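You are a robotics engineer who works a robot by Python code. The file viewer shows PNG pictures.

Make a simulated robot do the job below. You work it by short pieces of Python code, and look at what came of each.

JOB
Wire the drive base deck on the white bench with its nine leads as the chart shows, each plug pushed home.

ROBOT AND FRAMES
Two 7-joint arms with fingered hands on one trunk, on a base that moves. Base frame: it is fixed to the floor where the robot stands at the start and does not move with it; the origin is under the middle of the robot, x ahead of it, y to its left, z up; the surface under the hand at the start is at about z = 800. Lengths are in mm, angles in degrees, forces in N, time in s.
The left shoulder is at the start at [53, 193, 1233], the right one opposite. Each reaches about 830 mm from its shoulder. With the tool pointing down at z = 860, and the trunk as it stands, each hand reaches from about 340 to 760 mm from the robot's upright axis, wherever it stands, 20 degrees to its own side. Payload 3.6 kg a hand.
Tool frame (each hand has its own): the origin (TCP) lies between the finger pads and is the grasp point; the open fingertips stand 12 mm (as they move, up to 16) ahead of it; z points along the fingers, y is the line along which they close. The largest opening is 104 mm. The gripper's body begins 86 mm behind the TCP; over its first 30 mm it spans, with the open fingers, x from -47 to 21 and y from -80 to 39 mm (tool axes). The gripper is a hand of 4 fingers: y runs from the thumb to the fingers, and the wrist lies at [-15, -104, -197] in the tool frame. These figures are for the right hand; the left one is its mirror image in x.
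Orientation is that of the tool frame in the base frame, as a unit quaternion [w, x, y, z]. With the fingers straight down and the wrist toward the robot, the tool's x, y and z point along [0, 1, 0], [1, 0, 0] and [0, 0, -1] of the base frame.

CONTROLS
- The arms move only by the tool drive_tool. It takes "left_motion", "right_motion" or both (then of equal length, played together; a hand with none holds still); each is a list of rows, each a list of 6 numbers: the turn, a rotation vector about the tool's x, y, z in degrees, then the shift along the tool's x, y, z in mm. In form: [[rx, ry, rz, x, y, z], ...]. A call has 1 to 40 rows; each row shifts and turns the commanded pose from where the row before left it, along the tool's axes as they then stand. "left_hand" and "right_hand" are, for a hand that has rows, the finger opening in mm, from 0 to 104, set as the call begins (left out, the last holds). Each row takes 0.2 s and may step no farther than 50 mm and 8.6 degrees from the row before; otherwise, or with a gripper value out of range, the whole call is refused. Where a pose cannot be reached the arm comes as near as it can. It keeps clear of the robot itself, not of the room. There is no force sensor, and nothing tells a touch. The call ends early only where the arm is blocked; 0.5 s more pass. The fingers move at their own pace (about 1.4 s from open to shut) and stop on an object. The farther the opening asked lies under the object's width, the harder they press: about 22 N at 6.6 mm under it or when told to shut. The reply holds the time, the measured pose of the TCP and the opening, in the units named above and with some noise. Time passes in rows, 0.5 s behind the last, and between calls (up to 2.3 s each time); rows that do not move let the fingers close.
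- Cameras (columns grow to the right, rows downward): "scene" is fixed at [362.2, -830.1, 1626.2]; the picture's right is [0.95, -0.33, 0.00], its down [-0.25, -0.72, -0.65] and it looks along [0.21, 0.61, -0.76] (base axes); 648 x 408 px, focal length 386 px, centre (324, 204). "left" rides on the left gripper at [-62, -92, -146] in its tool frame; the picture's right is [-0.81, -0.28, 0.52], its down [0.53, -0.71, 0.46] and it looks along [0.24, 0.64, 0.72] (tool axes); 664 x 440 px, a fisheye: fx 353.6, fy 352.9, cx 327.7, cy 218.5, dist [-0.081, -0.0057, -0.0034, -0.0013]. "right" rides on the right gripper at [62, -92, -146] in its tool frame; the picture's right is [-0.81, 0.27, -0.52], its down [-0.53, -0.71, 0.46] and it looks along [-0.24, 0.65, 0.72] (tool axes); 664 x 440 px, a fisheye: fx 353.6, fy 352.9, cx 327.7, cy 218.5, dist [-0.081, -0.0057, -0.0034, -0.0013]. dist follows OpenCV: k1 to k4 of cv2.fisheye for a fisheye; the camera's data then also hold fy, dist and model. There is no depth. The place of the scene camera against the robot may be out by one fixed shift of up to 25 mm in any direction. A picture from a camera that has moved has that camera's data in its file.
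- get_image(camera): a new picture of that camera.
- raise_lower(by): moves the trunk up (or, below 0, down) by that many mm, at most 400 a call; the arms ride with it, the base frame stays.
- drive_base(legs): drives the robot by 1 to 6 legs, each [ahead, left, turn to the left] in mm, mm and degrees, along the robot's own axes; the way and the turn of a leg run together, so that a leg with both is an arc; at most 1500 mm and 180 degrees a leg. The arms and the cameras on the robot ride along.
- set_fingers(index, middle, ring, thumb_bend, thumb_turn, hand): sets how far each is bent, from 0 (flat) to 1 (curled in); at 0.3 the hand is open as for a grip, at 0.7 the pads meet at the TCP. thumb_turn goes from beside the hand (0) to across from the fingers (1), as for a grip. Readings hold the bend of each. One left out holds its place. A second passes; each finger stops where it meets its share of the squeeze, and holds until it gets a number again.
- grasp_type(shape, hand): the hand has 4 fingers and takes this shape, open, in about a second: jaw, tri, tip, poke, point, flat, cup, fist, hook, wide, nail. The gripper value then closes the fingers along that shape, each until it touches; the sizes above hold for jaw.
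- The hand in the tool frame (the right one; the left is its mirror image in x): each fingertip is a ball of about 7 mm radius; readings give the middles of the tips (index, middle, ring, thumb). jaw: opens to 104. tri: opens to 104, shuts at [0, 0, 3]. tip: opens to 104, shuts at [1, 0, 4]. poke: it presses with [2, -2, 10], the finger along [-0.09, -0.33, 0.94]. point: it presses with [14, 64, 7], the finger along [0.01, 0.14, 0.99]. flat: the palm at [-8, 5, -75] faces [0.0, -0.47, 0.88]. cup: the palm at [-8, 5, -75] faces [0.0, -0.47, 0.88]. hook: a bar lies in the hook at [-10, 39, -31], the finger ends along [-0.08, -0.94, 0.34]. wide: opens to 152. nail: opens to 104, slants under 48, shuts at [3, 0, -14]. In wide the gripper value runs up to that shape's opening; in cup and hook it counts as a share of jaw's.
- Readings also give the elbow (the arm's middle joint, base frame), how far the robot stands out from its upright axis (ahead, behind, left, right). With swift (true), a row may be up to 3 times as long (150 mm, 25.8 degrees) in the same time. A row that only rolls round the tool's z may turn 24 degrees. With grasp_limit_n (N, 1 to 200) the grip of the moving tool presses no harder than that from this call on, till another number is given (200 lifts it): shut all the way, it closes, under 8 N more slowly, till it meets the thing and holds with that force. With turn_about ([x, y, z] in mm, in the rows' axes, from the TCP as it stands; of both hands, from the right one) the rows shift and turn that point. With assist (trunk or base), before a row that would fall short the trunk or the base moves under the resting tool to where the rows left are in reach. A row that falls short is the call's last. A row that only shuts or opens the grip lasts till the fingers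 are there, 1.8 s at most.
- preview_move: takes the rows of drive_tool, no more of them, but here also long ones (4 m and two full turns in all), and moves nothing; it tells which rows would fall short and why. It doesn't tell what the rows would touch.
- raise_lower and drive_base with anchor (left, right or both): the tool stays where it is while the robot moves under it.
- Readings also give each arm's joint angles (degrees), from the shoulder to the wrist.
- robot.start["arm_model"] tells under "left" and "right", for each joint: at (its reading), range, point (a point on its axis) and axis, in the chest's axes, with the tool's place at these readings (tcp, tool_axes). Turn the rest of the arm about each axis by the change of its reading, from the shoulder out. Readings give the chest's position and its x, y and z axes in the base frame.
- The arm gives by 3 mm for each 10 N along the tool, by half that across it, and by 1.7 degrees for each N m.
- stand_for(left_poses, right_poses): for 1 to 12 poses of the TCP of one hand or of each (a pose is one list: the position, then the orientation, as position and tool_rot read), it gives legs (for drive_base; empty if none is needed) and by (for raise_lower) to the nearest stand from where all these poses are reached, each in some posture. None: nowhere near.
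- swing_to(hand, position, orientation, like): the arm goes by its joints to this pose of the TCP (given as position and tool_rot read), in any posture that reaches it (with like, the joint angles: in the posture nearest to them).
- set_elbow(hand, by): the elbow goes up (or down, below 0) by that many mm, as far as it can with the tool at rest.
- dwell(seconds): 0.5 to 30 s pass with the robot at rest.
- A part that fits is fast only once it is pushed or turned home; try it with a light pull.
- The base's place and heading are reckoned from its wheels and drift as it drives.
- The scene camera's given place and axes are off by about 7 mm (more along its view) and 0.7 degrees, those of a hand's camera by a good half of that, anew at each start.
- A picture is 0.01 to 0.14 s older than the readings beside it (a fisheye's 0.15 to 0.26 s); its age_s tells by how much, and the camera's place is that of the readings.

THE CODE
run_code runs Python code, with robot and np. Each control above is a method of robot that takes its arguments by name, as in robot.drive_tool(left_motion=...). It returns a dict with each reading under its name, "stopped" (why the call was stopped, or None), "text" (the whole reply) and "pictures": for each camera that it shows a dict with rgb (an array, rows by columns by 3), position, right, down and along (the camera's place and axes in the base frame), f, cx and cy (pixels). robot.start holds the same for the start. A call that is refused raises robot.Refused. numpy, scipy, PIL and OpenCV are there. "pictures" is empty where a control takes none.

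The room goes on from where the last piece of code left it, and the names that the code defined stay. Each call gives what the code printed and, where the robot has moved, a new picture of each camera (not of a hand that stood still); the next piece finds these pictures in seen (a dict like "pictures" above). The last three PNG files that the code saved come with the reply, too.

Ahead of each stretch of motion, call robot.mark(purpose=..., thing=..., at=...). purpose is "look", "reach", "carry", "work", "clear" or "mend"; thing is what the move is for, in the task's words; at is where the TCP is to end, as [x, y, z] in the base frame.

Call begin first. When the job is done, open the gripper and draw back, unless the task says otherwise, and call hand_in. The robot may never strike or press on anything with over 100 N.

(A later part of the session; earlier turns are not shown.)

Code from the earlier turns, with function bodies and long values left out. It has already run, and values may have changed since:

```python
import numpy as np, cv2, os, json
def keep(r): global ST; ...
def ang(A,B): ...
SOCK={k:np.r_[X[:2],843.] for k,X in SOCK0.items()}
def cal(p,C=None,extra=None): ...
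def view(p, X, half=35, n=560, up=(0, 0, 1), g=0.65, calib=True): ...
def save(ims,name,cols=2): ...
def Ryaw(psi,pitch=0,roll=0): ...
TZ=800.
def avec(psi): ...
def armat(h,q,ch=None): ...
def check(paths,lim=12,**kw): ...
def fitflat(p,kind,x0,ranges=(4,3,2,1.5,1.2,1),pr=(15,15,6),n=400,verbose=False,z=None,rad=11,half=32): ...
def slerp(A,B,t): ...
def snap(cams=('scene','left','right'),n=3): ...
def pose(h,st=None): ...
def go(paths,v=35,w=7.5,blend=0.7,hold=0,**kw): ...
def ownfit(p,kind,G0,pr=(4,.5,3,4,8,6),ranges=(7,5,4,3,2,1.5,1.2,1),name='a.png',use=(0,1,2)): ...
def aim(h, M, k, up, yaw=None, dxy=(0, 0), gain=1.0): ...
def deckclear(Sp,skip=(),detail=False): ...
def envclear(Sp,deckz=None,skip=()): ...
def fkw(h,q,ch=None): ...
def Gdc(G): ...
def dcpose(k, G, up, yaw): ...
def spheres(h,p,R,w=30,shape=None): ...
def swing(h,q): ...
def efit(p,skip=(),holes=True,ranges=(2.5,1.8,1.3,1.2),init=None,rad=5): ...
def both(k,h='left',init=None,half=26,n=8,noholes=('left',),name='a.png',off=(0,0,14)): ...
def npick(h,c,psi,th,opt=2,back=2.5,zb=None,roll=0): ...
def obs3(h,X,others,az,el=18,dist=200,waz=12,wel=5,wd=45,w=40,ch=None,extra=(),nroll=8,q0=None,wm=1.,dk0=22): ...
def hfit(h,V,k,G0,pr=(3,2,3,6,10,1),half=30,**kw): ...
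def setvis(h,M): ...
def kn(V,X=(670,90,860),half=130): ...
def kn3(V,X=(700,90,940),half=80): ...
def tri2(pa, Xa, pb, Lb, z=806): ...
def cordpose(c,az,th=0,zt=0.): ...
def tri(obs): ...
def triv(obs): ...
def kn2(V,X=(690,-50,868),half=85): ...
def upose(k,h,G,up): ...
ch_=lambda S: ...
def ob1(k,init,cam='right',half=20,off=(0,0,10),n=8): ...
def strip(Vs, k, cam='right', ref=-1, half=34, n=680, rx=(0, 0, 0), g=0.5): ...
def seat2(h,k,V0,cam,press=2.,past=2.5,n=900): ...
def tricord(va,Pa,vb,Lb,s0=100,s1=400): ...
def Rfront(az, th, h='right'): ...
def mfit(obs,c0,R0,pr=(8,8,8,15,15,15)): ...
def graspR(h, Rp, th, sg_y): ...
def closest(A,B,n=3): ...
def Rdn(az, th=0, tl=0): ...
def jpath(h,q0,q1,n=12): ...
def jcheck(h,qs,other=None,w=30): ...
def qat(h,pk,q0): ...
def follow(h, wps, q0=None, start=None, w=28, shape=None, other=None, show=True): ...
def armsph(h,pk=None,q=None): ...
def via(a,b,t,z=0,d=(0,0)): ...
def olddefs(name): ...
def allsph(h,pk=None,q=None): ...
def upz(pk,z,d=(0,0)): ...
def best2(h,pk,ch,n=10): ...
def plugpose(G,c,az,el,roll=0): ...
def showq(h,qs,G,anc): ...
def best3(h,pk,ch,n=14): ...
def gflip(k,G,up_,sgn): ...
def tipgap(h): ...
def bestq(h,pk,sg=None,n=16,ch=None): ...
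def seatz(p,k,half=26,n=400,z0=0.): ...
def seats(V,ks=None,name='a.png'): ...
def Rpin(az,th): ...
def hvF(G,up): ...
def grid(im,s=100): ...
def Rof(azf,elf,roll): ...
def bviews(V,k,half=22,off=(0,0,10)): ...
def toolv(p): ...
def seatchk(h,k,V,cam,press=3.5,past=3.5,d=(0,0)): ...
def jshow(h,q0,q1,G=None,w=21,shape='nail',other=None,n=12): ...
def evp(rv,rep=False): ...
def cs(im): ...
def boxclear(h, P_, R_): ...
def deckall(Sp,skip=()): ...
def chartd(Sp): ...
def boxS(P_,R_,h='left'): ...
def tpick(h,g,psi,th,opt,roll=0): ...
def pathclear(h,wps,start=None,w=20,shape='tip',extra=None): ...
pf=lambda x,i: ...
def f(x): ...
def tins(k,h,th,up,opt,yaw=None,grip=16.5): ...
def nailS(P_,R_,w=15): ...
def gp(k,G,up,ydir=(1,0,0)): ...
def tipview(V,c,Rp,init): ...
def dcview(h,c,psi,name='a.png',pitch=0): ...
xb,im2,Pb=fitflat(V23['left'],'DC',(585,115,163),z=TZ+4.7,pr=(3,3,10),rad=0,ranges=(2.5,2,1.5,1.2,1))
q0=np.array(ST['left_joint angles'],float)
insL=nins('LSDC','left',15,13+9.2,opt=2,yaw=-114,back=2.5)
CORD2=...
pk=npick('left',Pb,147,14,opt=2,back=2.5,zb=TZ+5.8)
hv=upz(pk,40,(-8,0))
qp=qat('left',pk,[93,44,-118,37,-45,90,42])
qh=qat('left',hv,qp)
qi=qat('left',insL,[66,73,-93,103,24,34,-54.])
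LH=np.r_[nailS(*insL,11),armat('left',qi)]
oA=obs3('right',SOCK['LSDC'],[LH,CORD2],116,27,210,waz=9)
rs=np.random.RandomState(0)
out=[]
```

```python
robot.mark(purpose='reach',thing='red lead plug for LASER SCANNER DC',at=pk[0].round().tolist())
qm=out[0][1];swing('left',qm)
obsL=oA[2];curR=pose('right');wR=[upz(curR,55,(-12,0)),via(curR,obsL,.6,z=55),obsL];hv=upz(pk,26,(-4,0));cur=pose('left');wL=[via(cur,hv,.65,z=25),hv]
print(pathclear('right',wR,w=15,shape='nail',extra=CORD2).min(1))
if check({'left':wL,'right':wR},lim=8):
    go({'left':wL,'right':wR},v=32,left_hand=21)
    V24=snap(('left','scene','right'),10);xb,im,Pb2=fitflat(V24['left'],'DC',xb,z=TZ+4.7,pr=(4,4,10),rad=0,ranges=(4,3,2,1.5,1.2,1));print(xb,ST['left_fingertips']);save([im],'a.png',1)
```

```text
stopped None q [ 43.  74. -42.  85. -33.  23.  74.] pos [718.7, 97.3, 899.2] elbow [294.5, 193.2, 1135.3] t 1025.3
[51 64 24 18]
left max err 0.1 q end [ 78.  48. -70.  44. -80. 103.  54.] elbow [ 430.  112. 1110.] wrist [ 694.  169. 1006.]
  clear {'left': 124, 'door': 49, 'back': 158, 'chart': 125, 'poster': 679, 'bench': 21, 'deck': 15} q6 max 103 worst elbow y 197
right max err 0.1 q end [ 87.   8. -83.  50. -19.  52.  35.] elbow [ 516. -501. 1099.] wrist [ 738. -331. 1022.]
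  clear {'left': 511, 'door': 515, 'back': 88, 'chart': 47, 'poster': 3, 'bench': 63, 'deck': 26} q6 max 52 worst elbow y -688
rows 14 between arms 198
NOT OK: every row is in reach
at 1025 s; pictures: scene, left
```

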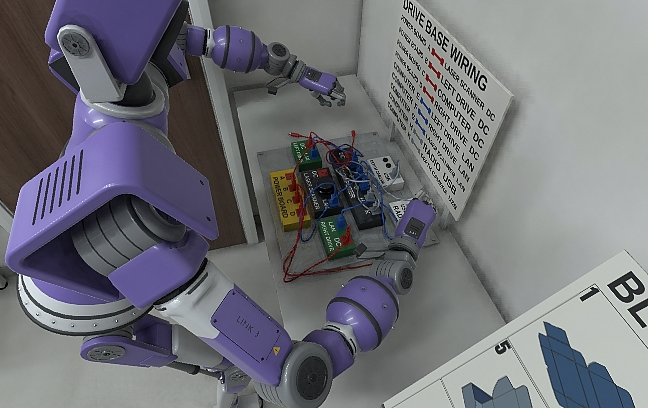

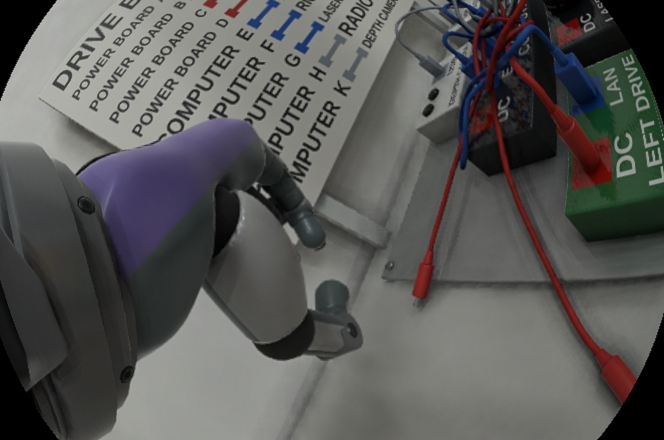

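```python
for d1 in ((-6,18,38),(-10,30,42),(-4,40,50)):
    w1=(curR[0]+d1,slerp(curR[1],obsL[1],.12));wR=[w1,via(curR,obsL,.6,z=48),obsL]
    print(d1,pathclear('right',wR,w=15,shape='nail',extra=CORD2).min(1),end=' ');follow('right',wR,w=15,shape='nail')
```

```text
(-6, 18, 38) [51 64 24 18] n 13 err 0.1 margin 30 {'chart': 47, 'poster': 9, 'deck': 25} body 195 other 999 q [ 86   7 -81  50 -21  52  36] elbow [ 515. -501. 1097.]
(-10, 30, 42) [51 64 24 18] n 13 err 0.1 margin 31 {'chart': 47, 'poster': 12, 'deck': 25} body 195 other 999 q [ 86   8 -82  50 -20  52  35] elbow [ 516. -501. 1097.]
(-4, 40, 50) [51 64 24 18] n 13 err 0.1 margin 31 {'chart': 47, 'poster': 15, 'deck': 25} body 195 other 999 q [ 87   8 -82  50 -20  52  35] elbow [ 516. -501. 1098.]
at 1025 s; pictures: none, as the robot has not moved
```

```python
if check({'left':wL,'right':wR},lim=8):
    go({'left':wL,'right':wR},v=32,left_hand=21)
    V24=snap(('left','scene','right'),10);xb,im,Pb2=fitflat(V24['left'],'DC',xb,z=TZ+4.7,pr=(4,4,10),rad=0,ranges=(4,3,2,1.5,1.2,1));print(xb,ST['left_fingertips']);save([im],'a.png',1)
```

```text
left max err 0.1 q end [ 78.  48. -70.  44. -80. 103.  54.] elbow [ 430.  112. 1110.] wrist [ 694.  169. 1006.]
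  clear {'left': 124, 'door': 49, 'back': 158, 'chart': 125, 'poster': 679, 'bench': 21, 'deck': 15} q6 max 103 worst elbow y 197
right max err 0.1 q end [ 87.   8. -82.  50. -20.  52.  35.] elbow [ 516. -501. 1098.] wrist [ 738. -331. 1022.]
  clear {'left': 511, 'door': 515, 'back': 88, 'chart': 47, 'poster': 15, 'bench': 61, 'deck': 25} q6 max 52 worst elbow y -664
rows 14 between arms 198
left at [584.6 114.4 819.8] err [-0.08 -0.66  1.45] 0.30 deg w 21.7 q [ 78.  48. -70.  44. -80. 104.  55.] elbow [428.9, 113.4, 1109.2] t 1028.5
right at [ 733.2 -113.8  963.3] err [ 1.89  1.01 -0.36] 0.22 deg w 15.3 q [ 86.   7. -82.  49. -20.  52.  35.] elbow [515.3, -495.5, 1098.1] t 1028.5
[588.97 118.62 144.64] [[-3.3, 18.7, -14.1], [7.3, -4.1, -46.6], [24.6, -7.2, -55.5], [-3.1, -18.8, -15.5]]
at 1028 s; pictures: scene, right, left, a.png
```

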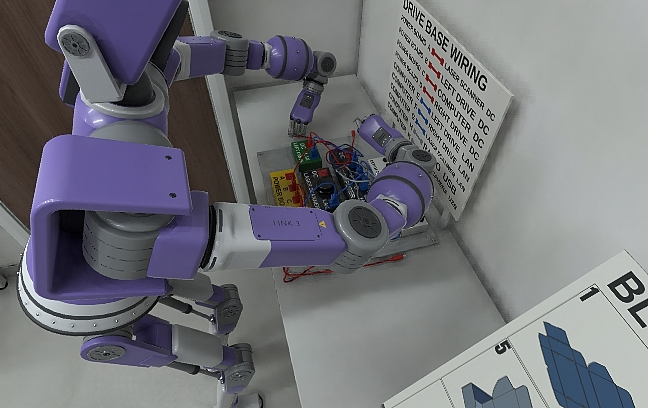

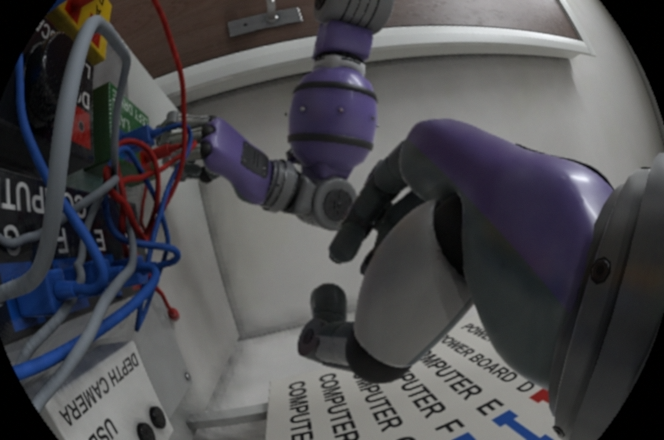

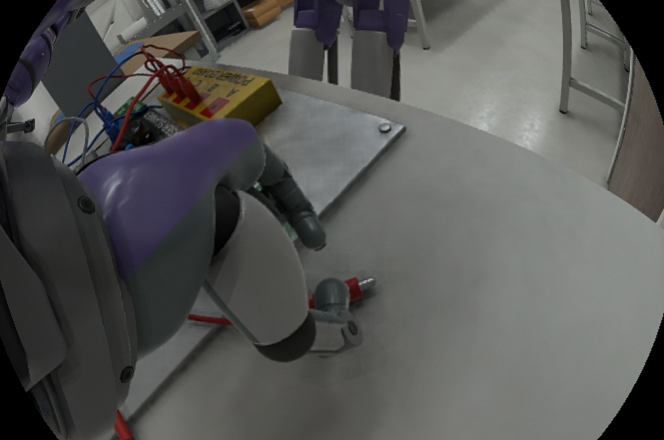

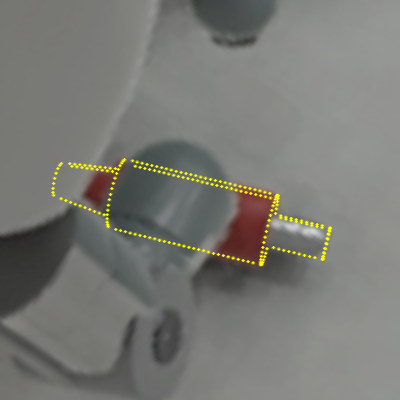

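```python
pk=npick('left',Pb2,145,15,opt=2,back=3,zb=TZ+5.3);follow('left',[upz(pk,12),pk],w=21,shape='nail')
go({'left':[upz(pk,12),pk]},v=8,w=4,blend=.5)
V25=dcview('left',[*Pb2[:2],TZ+4.7],144.6)
```

```text
n 3 err 0.3 margin 11 {'bench': -6, 'deck': 14} body 249 other 999 q [ 79  40 -72  29 -84 103  45] elbow [ 455.   77. 1098.]
left at [589.  116.1 792.1] err [-1.58 -0.42  0.24] 0.40 deg w 21.7 q [ 79.  41. -72.  30. -84. 103.  46.] elbow [452.1, 81.2, 1100.2] t 1029.8
tips [array([578.9, 101.1, 807.2]), array([600.7, 131.6, 808.6])]
at 1030 s; pictures: scene, left, a.png
```

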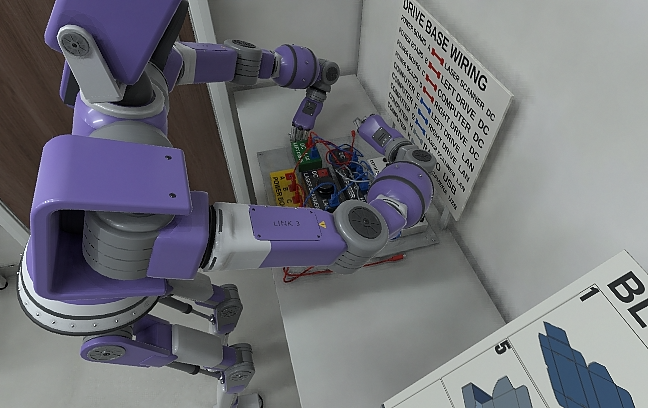

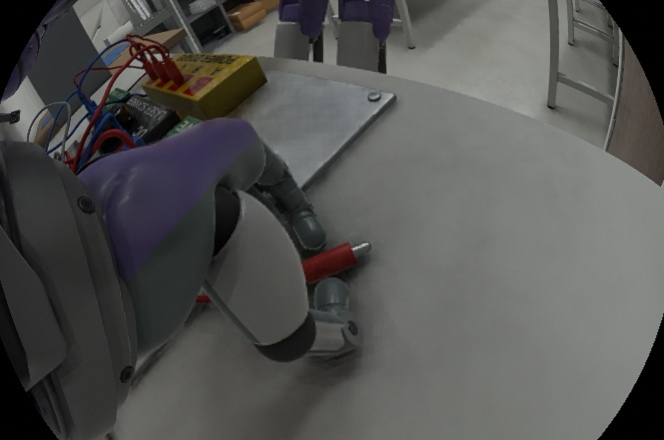

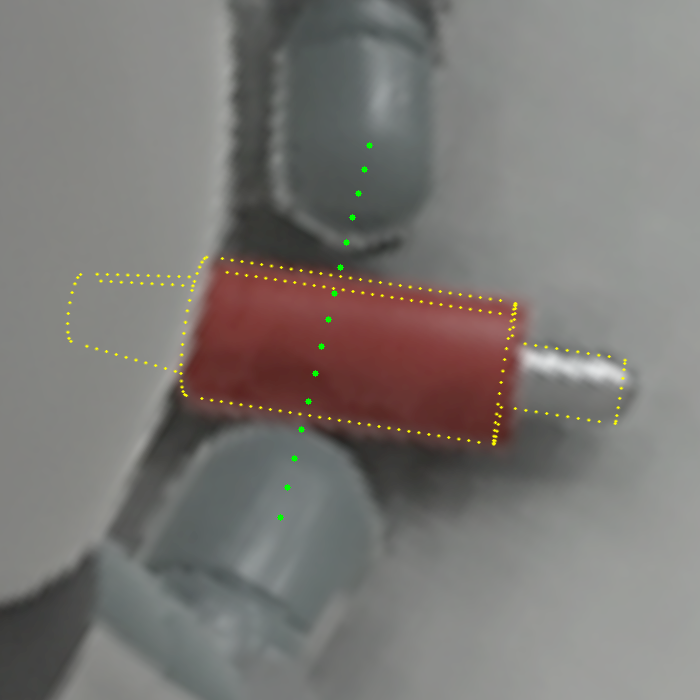

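```python
go({'left':[upz(pk,-2)]},v=3)
keep(robot.drive_tool(left_motion=[[0]*6]*2,left_hand=0,grasp_limit_n=200));print(ST['left_gripper_width'],ST['left_fingertips'],tipgap('left'))
robot.mark(purpose='carry',thing='red lead plug for LASER SCANNER DC',at=insL[0].round().tolist())
go({'left':[upz(pk,7),upz(pk,24)]},v=9);print(ST['left_gripper_width'],ST['left_fingertips'],tipgap('left'))
V26=snap(('left',),10);Gd0=(pk[1].T@(np.r_[Pb2[:2]+1.*avec(145)[:2],TZ+5.]-pk[0]),pk[1].T@Ryaw(145));print(Gd0[0],Gd0[1][:,0]);Gd=ownfit(V26['left'],'DC',Gd0,pr=(3,1,1.5,4,8,1))
```

```text
left at [589.4 116.5 791.8] err [-1.18 -0.02  1.94] 0.45 deg w 21.6 q [ 79.  40. -72.  29. -84. 103.  46.] elbow [454.6, 75.4, 1097.0] t 1030.4
9.6 [[-3.3, 10.2, -14.1], [7.3, -4.1, -46.6], [24.6, -7.2, -55.5], [-2.8, -13.7, -15.7]] 24.0
left at [590.6 116.5 816.8] err [ 0.02 -0.02  0.94] 0.27 deg w 5.6 q [ 80.  45. -71.  38. -82. 105.  51.] elbow [440.9, 96.4, 1111.3] t 1032.6
5.6 [[-3.6, 8.4, -13.3], [7.4, -3.4, -58.0], [26.3, -5.2, -64.9], [-2.9, -12.3, -16.3]] 20.9
[ -7.19  -0.8  -13.17] [-0.97  0.    0.26]
x [-0.74 -2.4  -0.89 -2.77  1.19 -0.14] 
sd [0.07 0.52 0.77 0.59 0.83 1.  ] inl [65] med res 0.37
G [ -6.24  -3.2  -12.51] axis [-0.96 -0.05  0.28] y [-0.05  1.    0.01]
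at 1033 s; pictures: scene, left, a.png
```

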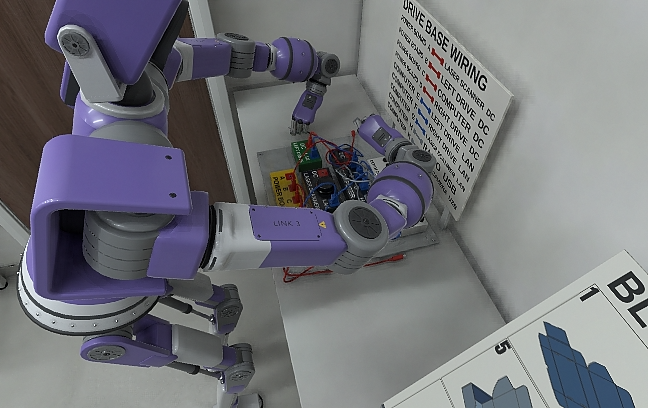

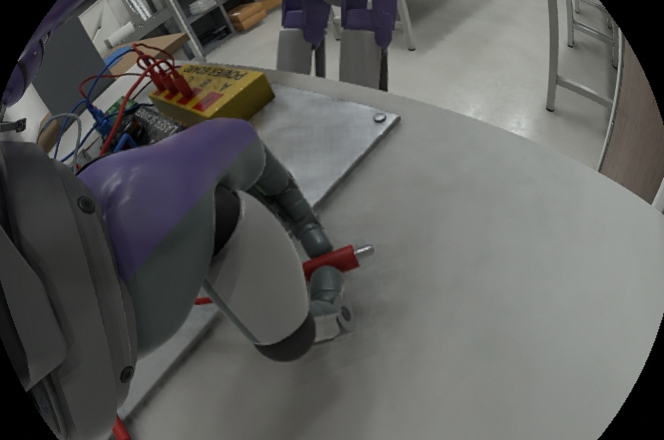

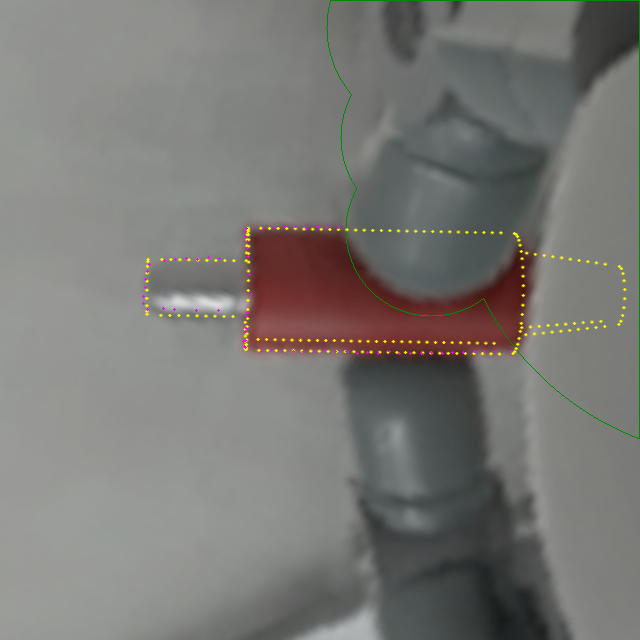

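```python
V27=snap(('right','scene'),10);efit(V27['right']);pr_=cal(V27['right'],extra=V27['right']['pnp'])
va=view(pr_,[600,-70,875],115,950,calib=False,g=.6);vb=view(V27['scene'],[600,-70,875],120,950,g=.8)
save([grid(va['rgb']),grid(vb['rgb'])],'a.png')
```

```text
right 0 370 med 0.36 [ 0.19  0.13 -0.01 -2.57  4.06  0.61] sd [0.2  0.33 0.29]
at 1033 s; pictures: a.png
```

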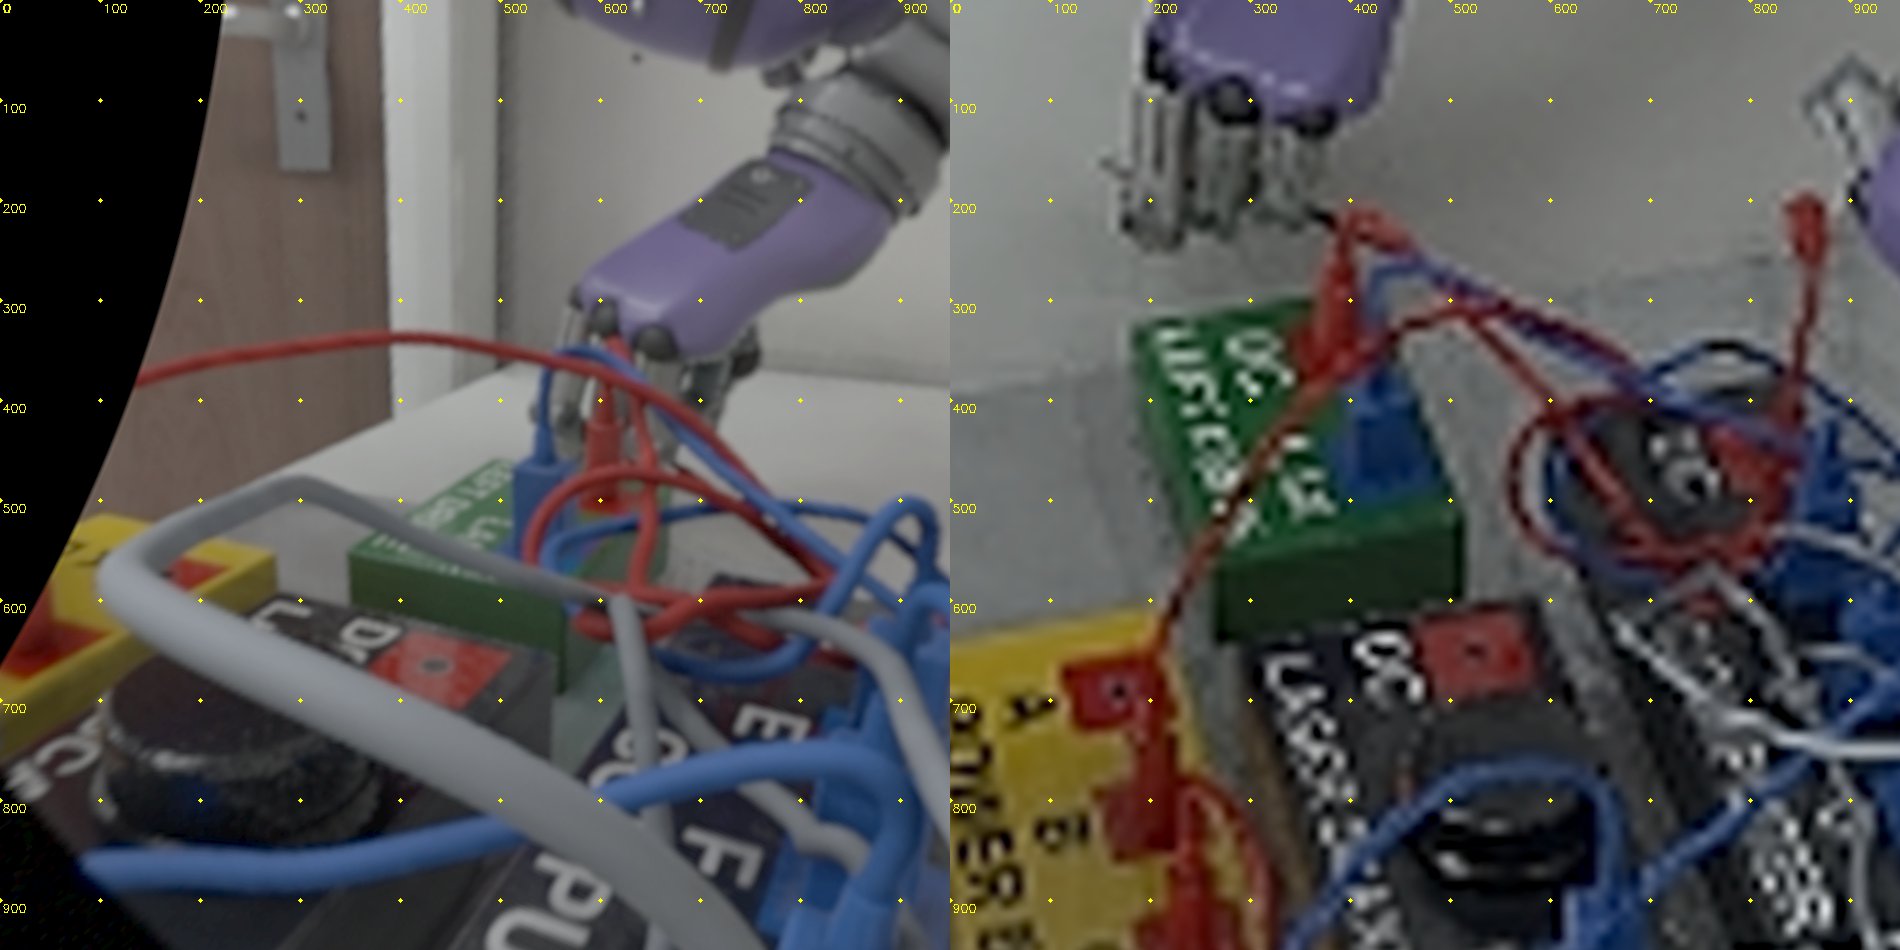

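```python
TB=tricord(va,[(140,380),(220,358),(320,342),(400,337),(500,348),(600,375),(680,420),(750,490),(800,555)],vb,[(205,720),(215,620),(260,520),(310,440),(380,365),(450,322),(520,305),(600,325),(680,360),(760,410),(840,460)]);print(TB)
TU=tricord(va,[(535,545),(560,495),(630,470),(700,490)],vb,[(680,400),(600,410),(565,460),(580,530),(650,560)]);print(TU)
insL=dcpose('LSDC',Gd,13,-114);cur=pose('left');print(insL[0],deckall(nailS(*upz(insL,-22),11)))
c1=plugpose(Gd,[585,85,905],160,0,0);c1=(c1[0],c1[1]) 
def dch(G,c,az,el):
    # hand pose that holds the plug at c, pointing to az and el below the horizon, tool y level
    G=Gdc(G);a=np.cos(np.radians(el))*avec(az)+np.sin(np.radians(el))*np.array([0,0,-1.]);y=avec(az+90);R=np.c_[a,y,np.cross(a,y)]@G[1].T;return np.array(c,float)-R@G[0],R
w1=dch(Gd,[596,88,895],152,0);w2=dch(Gd,[588,15,945],172,8);w3=dch(Gd,[585,-70,945],178,35);w4=dch(Gd,[597,-98,930],162,75)
car=[w1,w2,w3,w4,upz(insL,15),insL];q3,_,_,_=follow('left',car,w=11,shape='nail',other=np.r_[spheres('right',*pose('right'),15),armat('right',np.array(ST['right_joint angles'],float))])
print(pathclear('left',car,w=11,shape='nail',extra=np.c_[TB[:,:3],np.full(len(TB),2.3)])[2:])
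```

```text
[[ 530.9 -104.5  899.3    0.9]
 [ 543.   -90.4  902.8    0.4]
 [ 559.9  -72.8  904.8    0.4]
 [ 575.1  -59.6  904.9    0.8]
 [ 595.8  -43.9  900.9    0.5]
 [ 619.2  -31.5  893.3    0.4]
 [ 640.2  -28.2  882.6    0.2]
 [ 657.1  -10.1  859.8    0.1]
 [ 669.6   23.1  829.5    0.3]]
[[622.1 -87.1 866.7   0.2]
 [623.2 -74.  874.3   0. ]
 [636.1 -61.2 878.2   0.3]
 [652.1 -57.9 874.4   0.2]]
[ 614.84 -108.85  876.59] {'mod': (9, 3), 'turret': (-5, 4), 'B': (14, 12), 'LDLAN': (3, 3)}
n 20 err 0.3 margin 9 {'door': 51, 'bench': 22, 'deck': 6} body 247 other 69 q [ 18  62 -31 103 -25  35 -12] elbow [ 250.  166. 1068.]
[[ 16  15  15  16  22  17  14  17  22  25  30  38  45  47  48  48  50  51  49  49  49  50  49  49  48  48  48  48  49  49  50  51  50  44  35  25  17  10   7   6   6]
 [ 70  70  70  71  71  70  66  59  53  49  48  48  45  43  41  39  37  36  35  37  35  34  32  31  30  30  29  29  29  30  30  31  28  21  12   4  -5 -15 -25 -29 -29]]
at 1033 s; pictures: none, as the robot has not moved
```

```python
go({'left':[w1,w2,w3]},v=22,w=6);print(ST['left_gripper_width'],ST['left_fingertips'],tipgap('left'))
V28=snap(n=6);save([view(V28['right'],[620,-60,900],115,950,g=.6),view(V28['scene'],[620,-60,890],120,950,g=.8)],'a.png')
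```

```text
left at [595.1 -73.9 937. ] err [ 0.15 -0.48  1.74] 0.47 deg w 6.2 q [ 64.  77. -58. 119. -81.  46. 113.] elbow [309.2, 197.6, 1171.7] t 1035.9
6.2 [[-4.9, 9.3, -13.8], [7.7, -2.1, -58.4], [25.1, -3.6, -65.7], [-2.9, -12.3, -16.3]] 21.8
at 1036 s; pictures: scene, left, a.png
```

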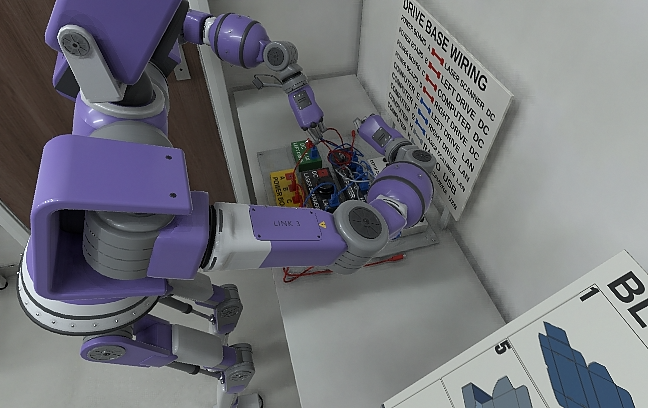

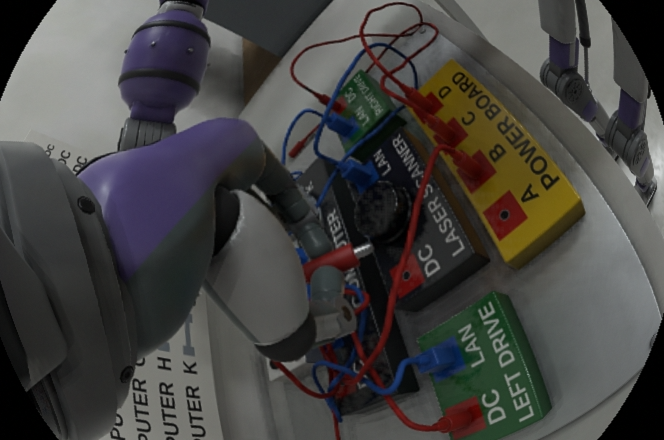

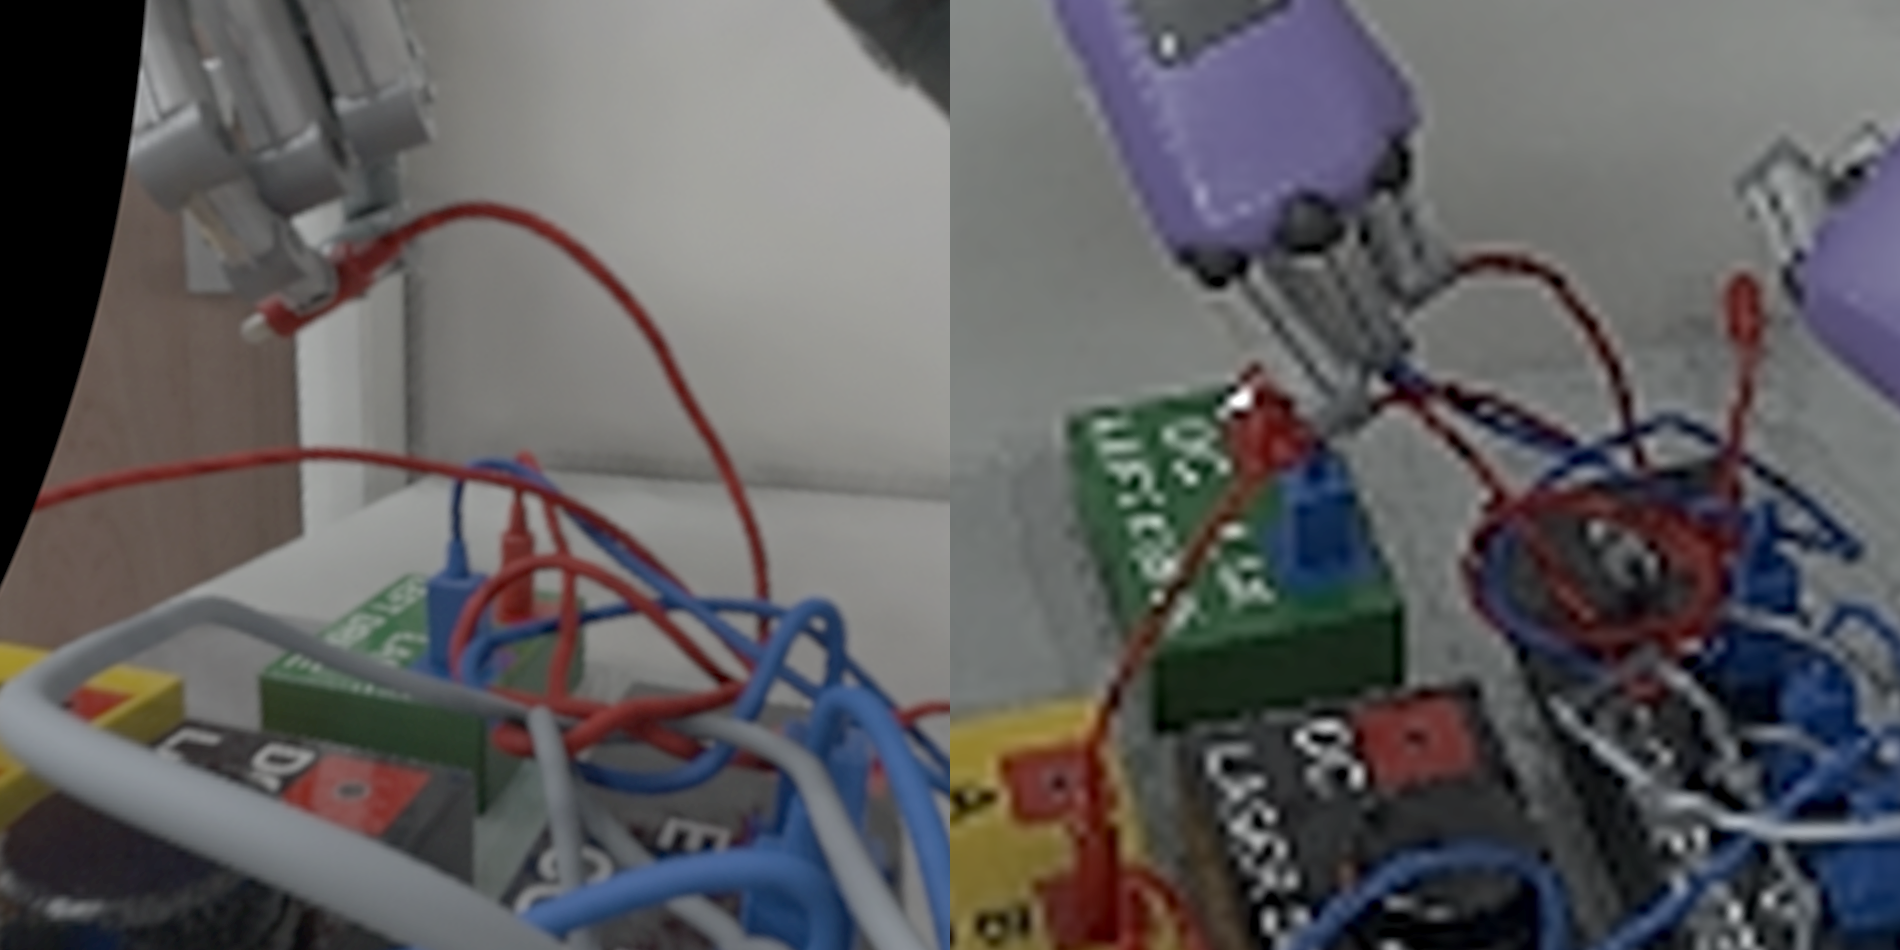

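```python
hv=upz(insL,12);wps=[w4,hv]
if check({'left':wps},lim=8) or True:
    q3,E,mg,env=follow('left',wps+[upz(insL,-22)],w=11,shape='nail')
    if E<1 and env['door']>25:
        go({'left':wps},v=14,w=6);print(ST['left_gripper_width'],ST['left_fingertips'],tipgap('left'))
        V=both('LSDC',half=36,off=(0,0,22),noholes=(),init={'right':V27['right'],'left':{'pnp':np.zeros(6)}})
        M=hfit('left',V,'LSDC',Gd,name='b.png')
```

```text
left max err 0.2 q end [ 18.  64. -30. 105. -24.  34. -11.] elbow [ 250.  171. 1076.] wrist [489.  65. 953.]
  clear {'left': 157, 'door': 51, 'back': 270, 'chart': 226, 'poster': 595, 'bench': 40, 'deck': 10} q6 max 46 worst elbow y 205
rows 10 between arms 68
n 11 err 0.2 margin 21 {'door': 51, 'bench': 6, 'deck': -5} body 247 other 999 q [ 19  59 -31  99 -26  37 -13] elbow [ 250.  157. 1054.]
left at [ 613.  -108.8  889.4] err [-1.84  0.05  0.81] 0.41 deg w 4.2 q [ 16.  62. -27. 106. -28.  34.  -8.] elbow [244.9, 168.8, 1072.0] t 1038.9
4.2 [[-4.5, 7.7, -13.3], [7.7, -2.1, -58.4], [25.1, -3.6, -65.7], [-2.0, -13.6, -15.1]] 21.5
left 0 754 med 0.55 [-0.    0.05  0.06 -1.77 -2.56  0.22] sd [0.07 0.1  0.06]
right 0 360 med 0.40 [ 0.08  0.13  0.01 -2.74  4.22  0.8 ] sd [0.21 0.35 0.29]
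left picture right [-0.82 -0.57  0.  ] elev 3 px/mm 10.8
right picture right [ 0.9   0.44 -0.  ] elev 24 px/mm 10.8
x [ 0.66 -0.43 -1.39 -1.16 -3.52  0.13] 
sd [0.08 0.2  0.26 0.38 0.44 0.96] inl [45, 82] med res 0.40
tip-socket [-3.58 -1.12 25.21] lean x,y deg [-3.12  2.54] yaw 69.7 | G [ -6.47  -3.66 -10.99] axis [-0.97 -0.07  0.22] vis-kin [-1.93 -1.9  -0.07]
at 1040 s; pictures: scene, left, a.png, b.png
```

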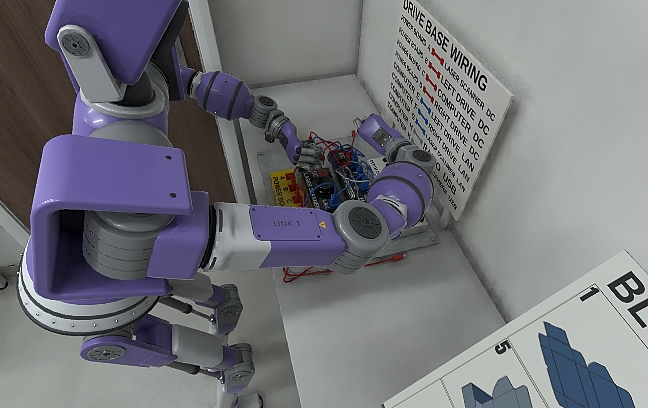

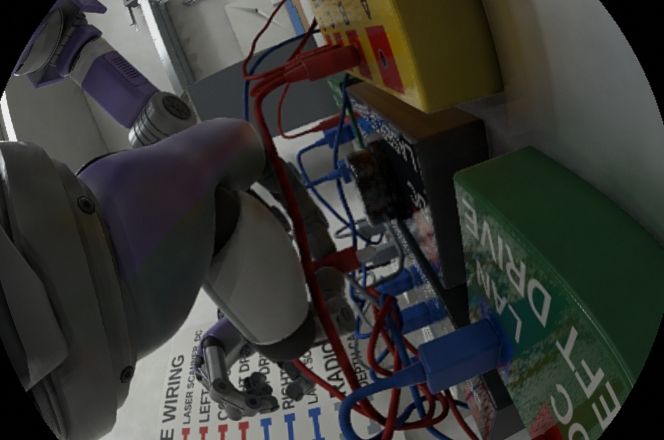

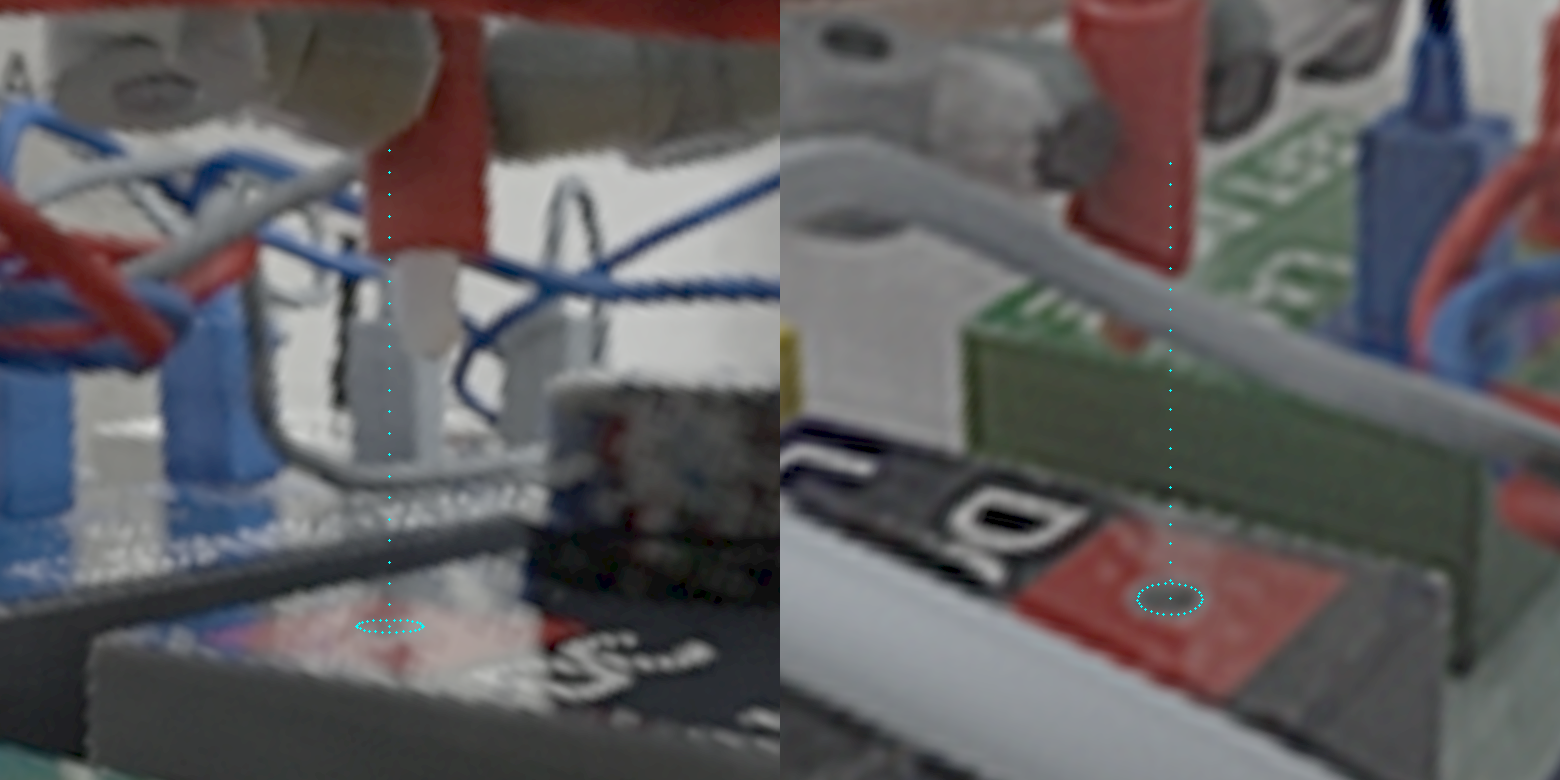

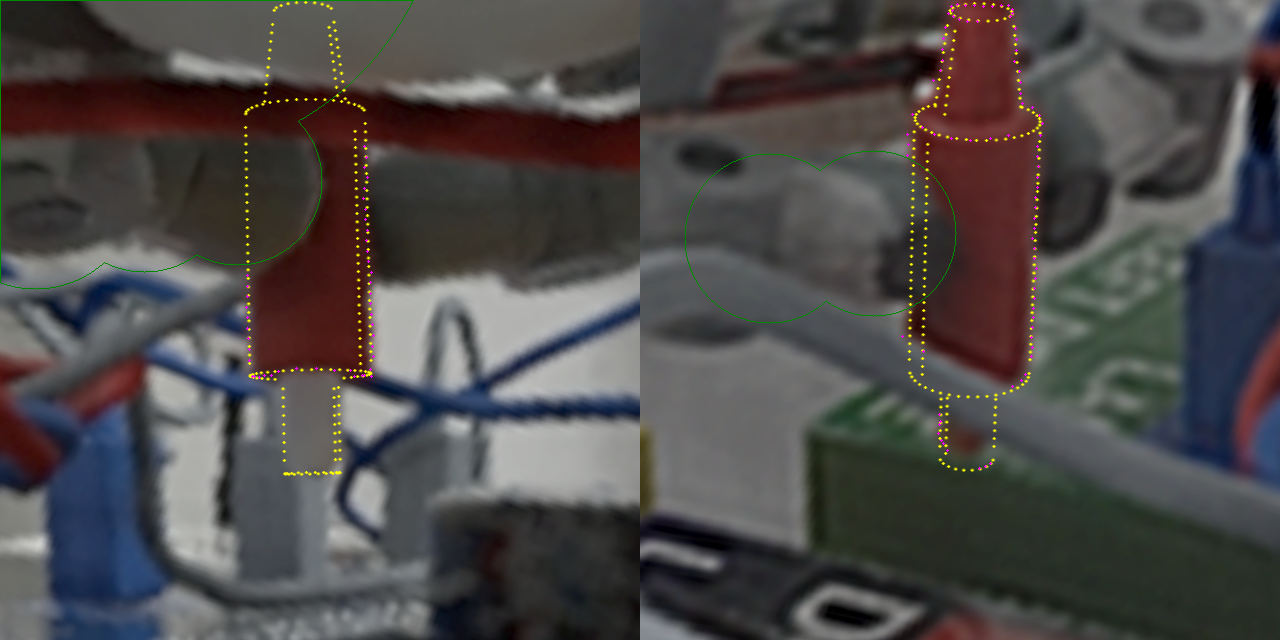

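```python
t=aim('left',M,'LSDC',4.5,gain=.25);Sp=nailS(*upz(t,-13.5),11);print(deckall(Sp),Sp[-1])
go({'left':[t]},v=7,w=2)
V=both('LSDC',init=V,noholes=(),off=(0,0,14));print(ST['left_gripper_width'],ST['left_fingertips'],tipgap('left'))
M=hfit('left',V,'LSDC',M['G'],name='b.png')
```

```text
{'mod': (9, 3), 'turret': (-5, 4), 'B': (13, 12), 'LDLAN': (4, 3)} [503.04  44.15 829.3   23.  ]
left at [ 617.  -108.2  868.6] err [ 2.7   1.11 -0.27] 0.34 deg w 3.0 q [ 17.  58. -28. 100. -28.  37. -11.] elbow [245.8, 156.4, 1053.8] t 1041.3
left 0 739 med 0.49 [ 0.02  0.18  0.11 -0.95 -2.27  0.55] sd [0.07 0.12 0.06]
right 0 312 med 0.45 [ 0.03  0.13 -0.02 -2.83  3.95  1.26] sd [0.24 0.38 0.31]
left picture right [-0.84 -0.55  0.  ] elev -2 px/mm 15.0
right picture right [ 0.9   0.44 -0.  ] elev 26 px/mm 15.0
3.0 [[-5.0, 7.9, -13.0], [7.7, -2.1, -58.4], [24.2, -3.6, -65.0], [-2.0, -12.1, -14.4]] 20.3
x [ 0.98 -1.25  1.26 -7.39 -8.31  0.23] 
sd [0.12 0.21 0.26 0.34 0.4  0.97] inl [41, 80] med res 0.45
tip-socket [-0.86  4.78  3.75] lean x,y deg [-6.8  11.96] yaw 69.0 | G [ -7.62  -4.97 -12.03] axis [-0.98 -0.19  0.07] vis-kin [-1.2  -1.84 -0.18]
at 1042 s; pictures: scene, left, a.png, b.png
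```

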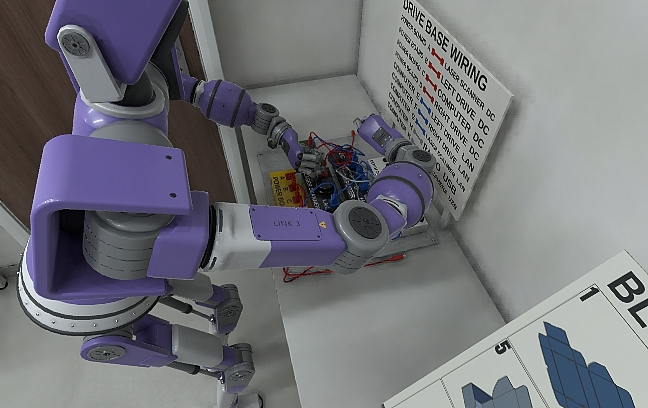

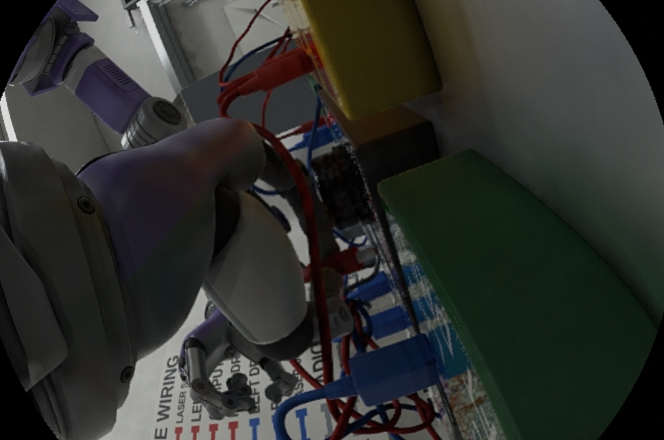

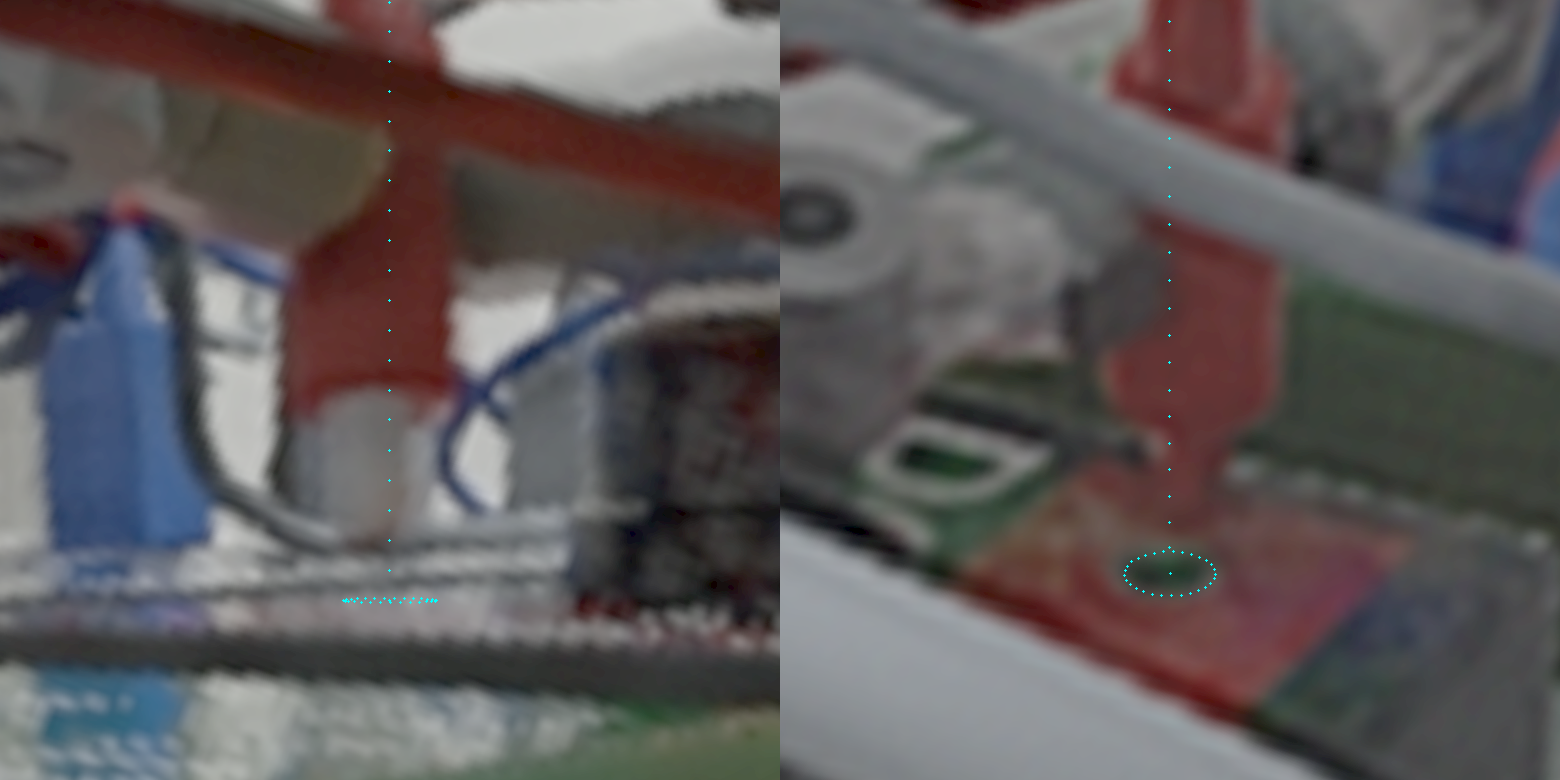

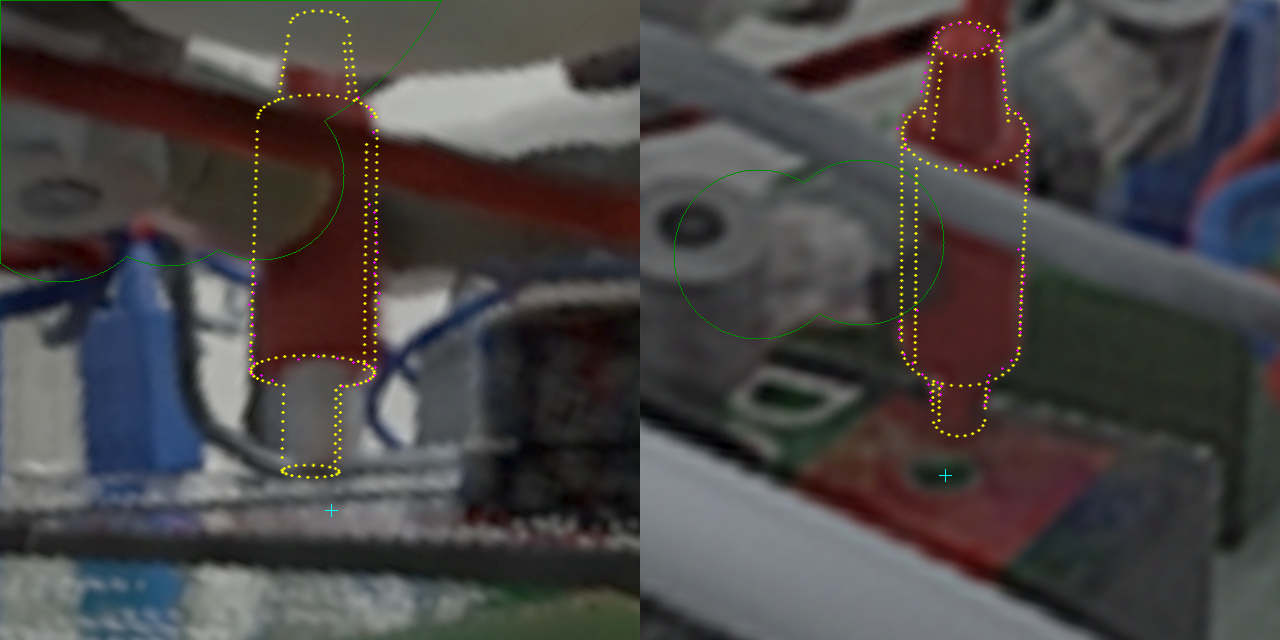

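```python
import inspect
print(M.keys())
V=both('LSDC',init=V)
M=hfit('left',V,'LSDC',M['G'])
```

```text
dict_keys(['G', 'c', 'R', 'tip', 'vs', 'off'])
left 0 744 med 0.43 [-0.   -0.2   0.3  -0.67 -4.27 -0.35] sd [0.07 0.14 0.03]
right 0 309 med 0.44 [ 0.02  0.13 -0.02 -2.83  3.97  1.28] sd [0.24 0.38 0.32]
left picture right [-0.83 -0.55  0.  ] elev -2 px/mm 15.0
right picture right [ 0.9   0.44 -0.  ] elev 26 px/mm 15.0
x [-1.13 -0.2   0.13 -1.1  -1.71  0.27] 
sd [0.32 0.25 0.31 0.42 0.45 0.98] inl [32, 81] med res 0.41
tip-socket [-0.42  3.71  4.84] lean x,y deg [-7.56 13.55] yaw 68.8 | G [ -6.48  -4.94 -12.25] axis [-0.98 -0.21  0.04] vis-kin [-0.56 -3.47 -0.34]
at 1042 s; pictures: a.png
```

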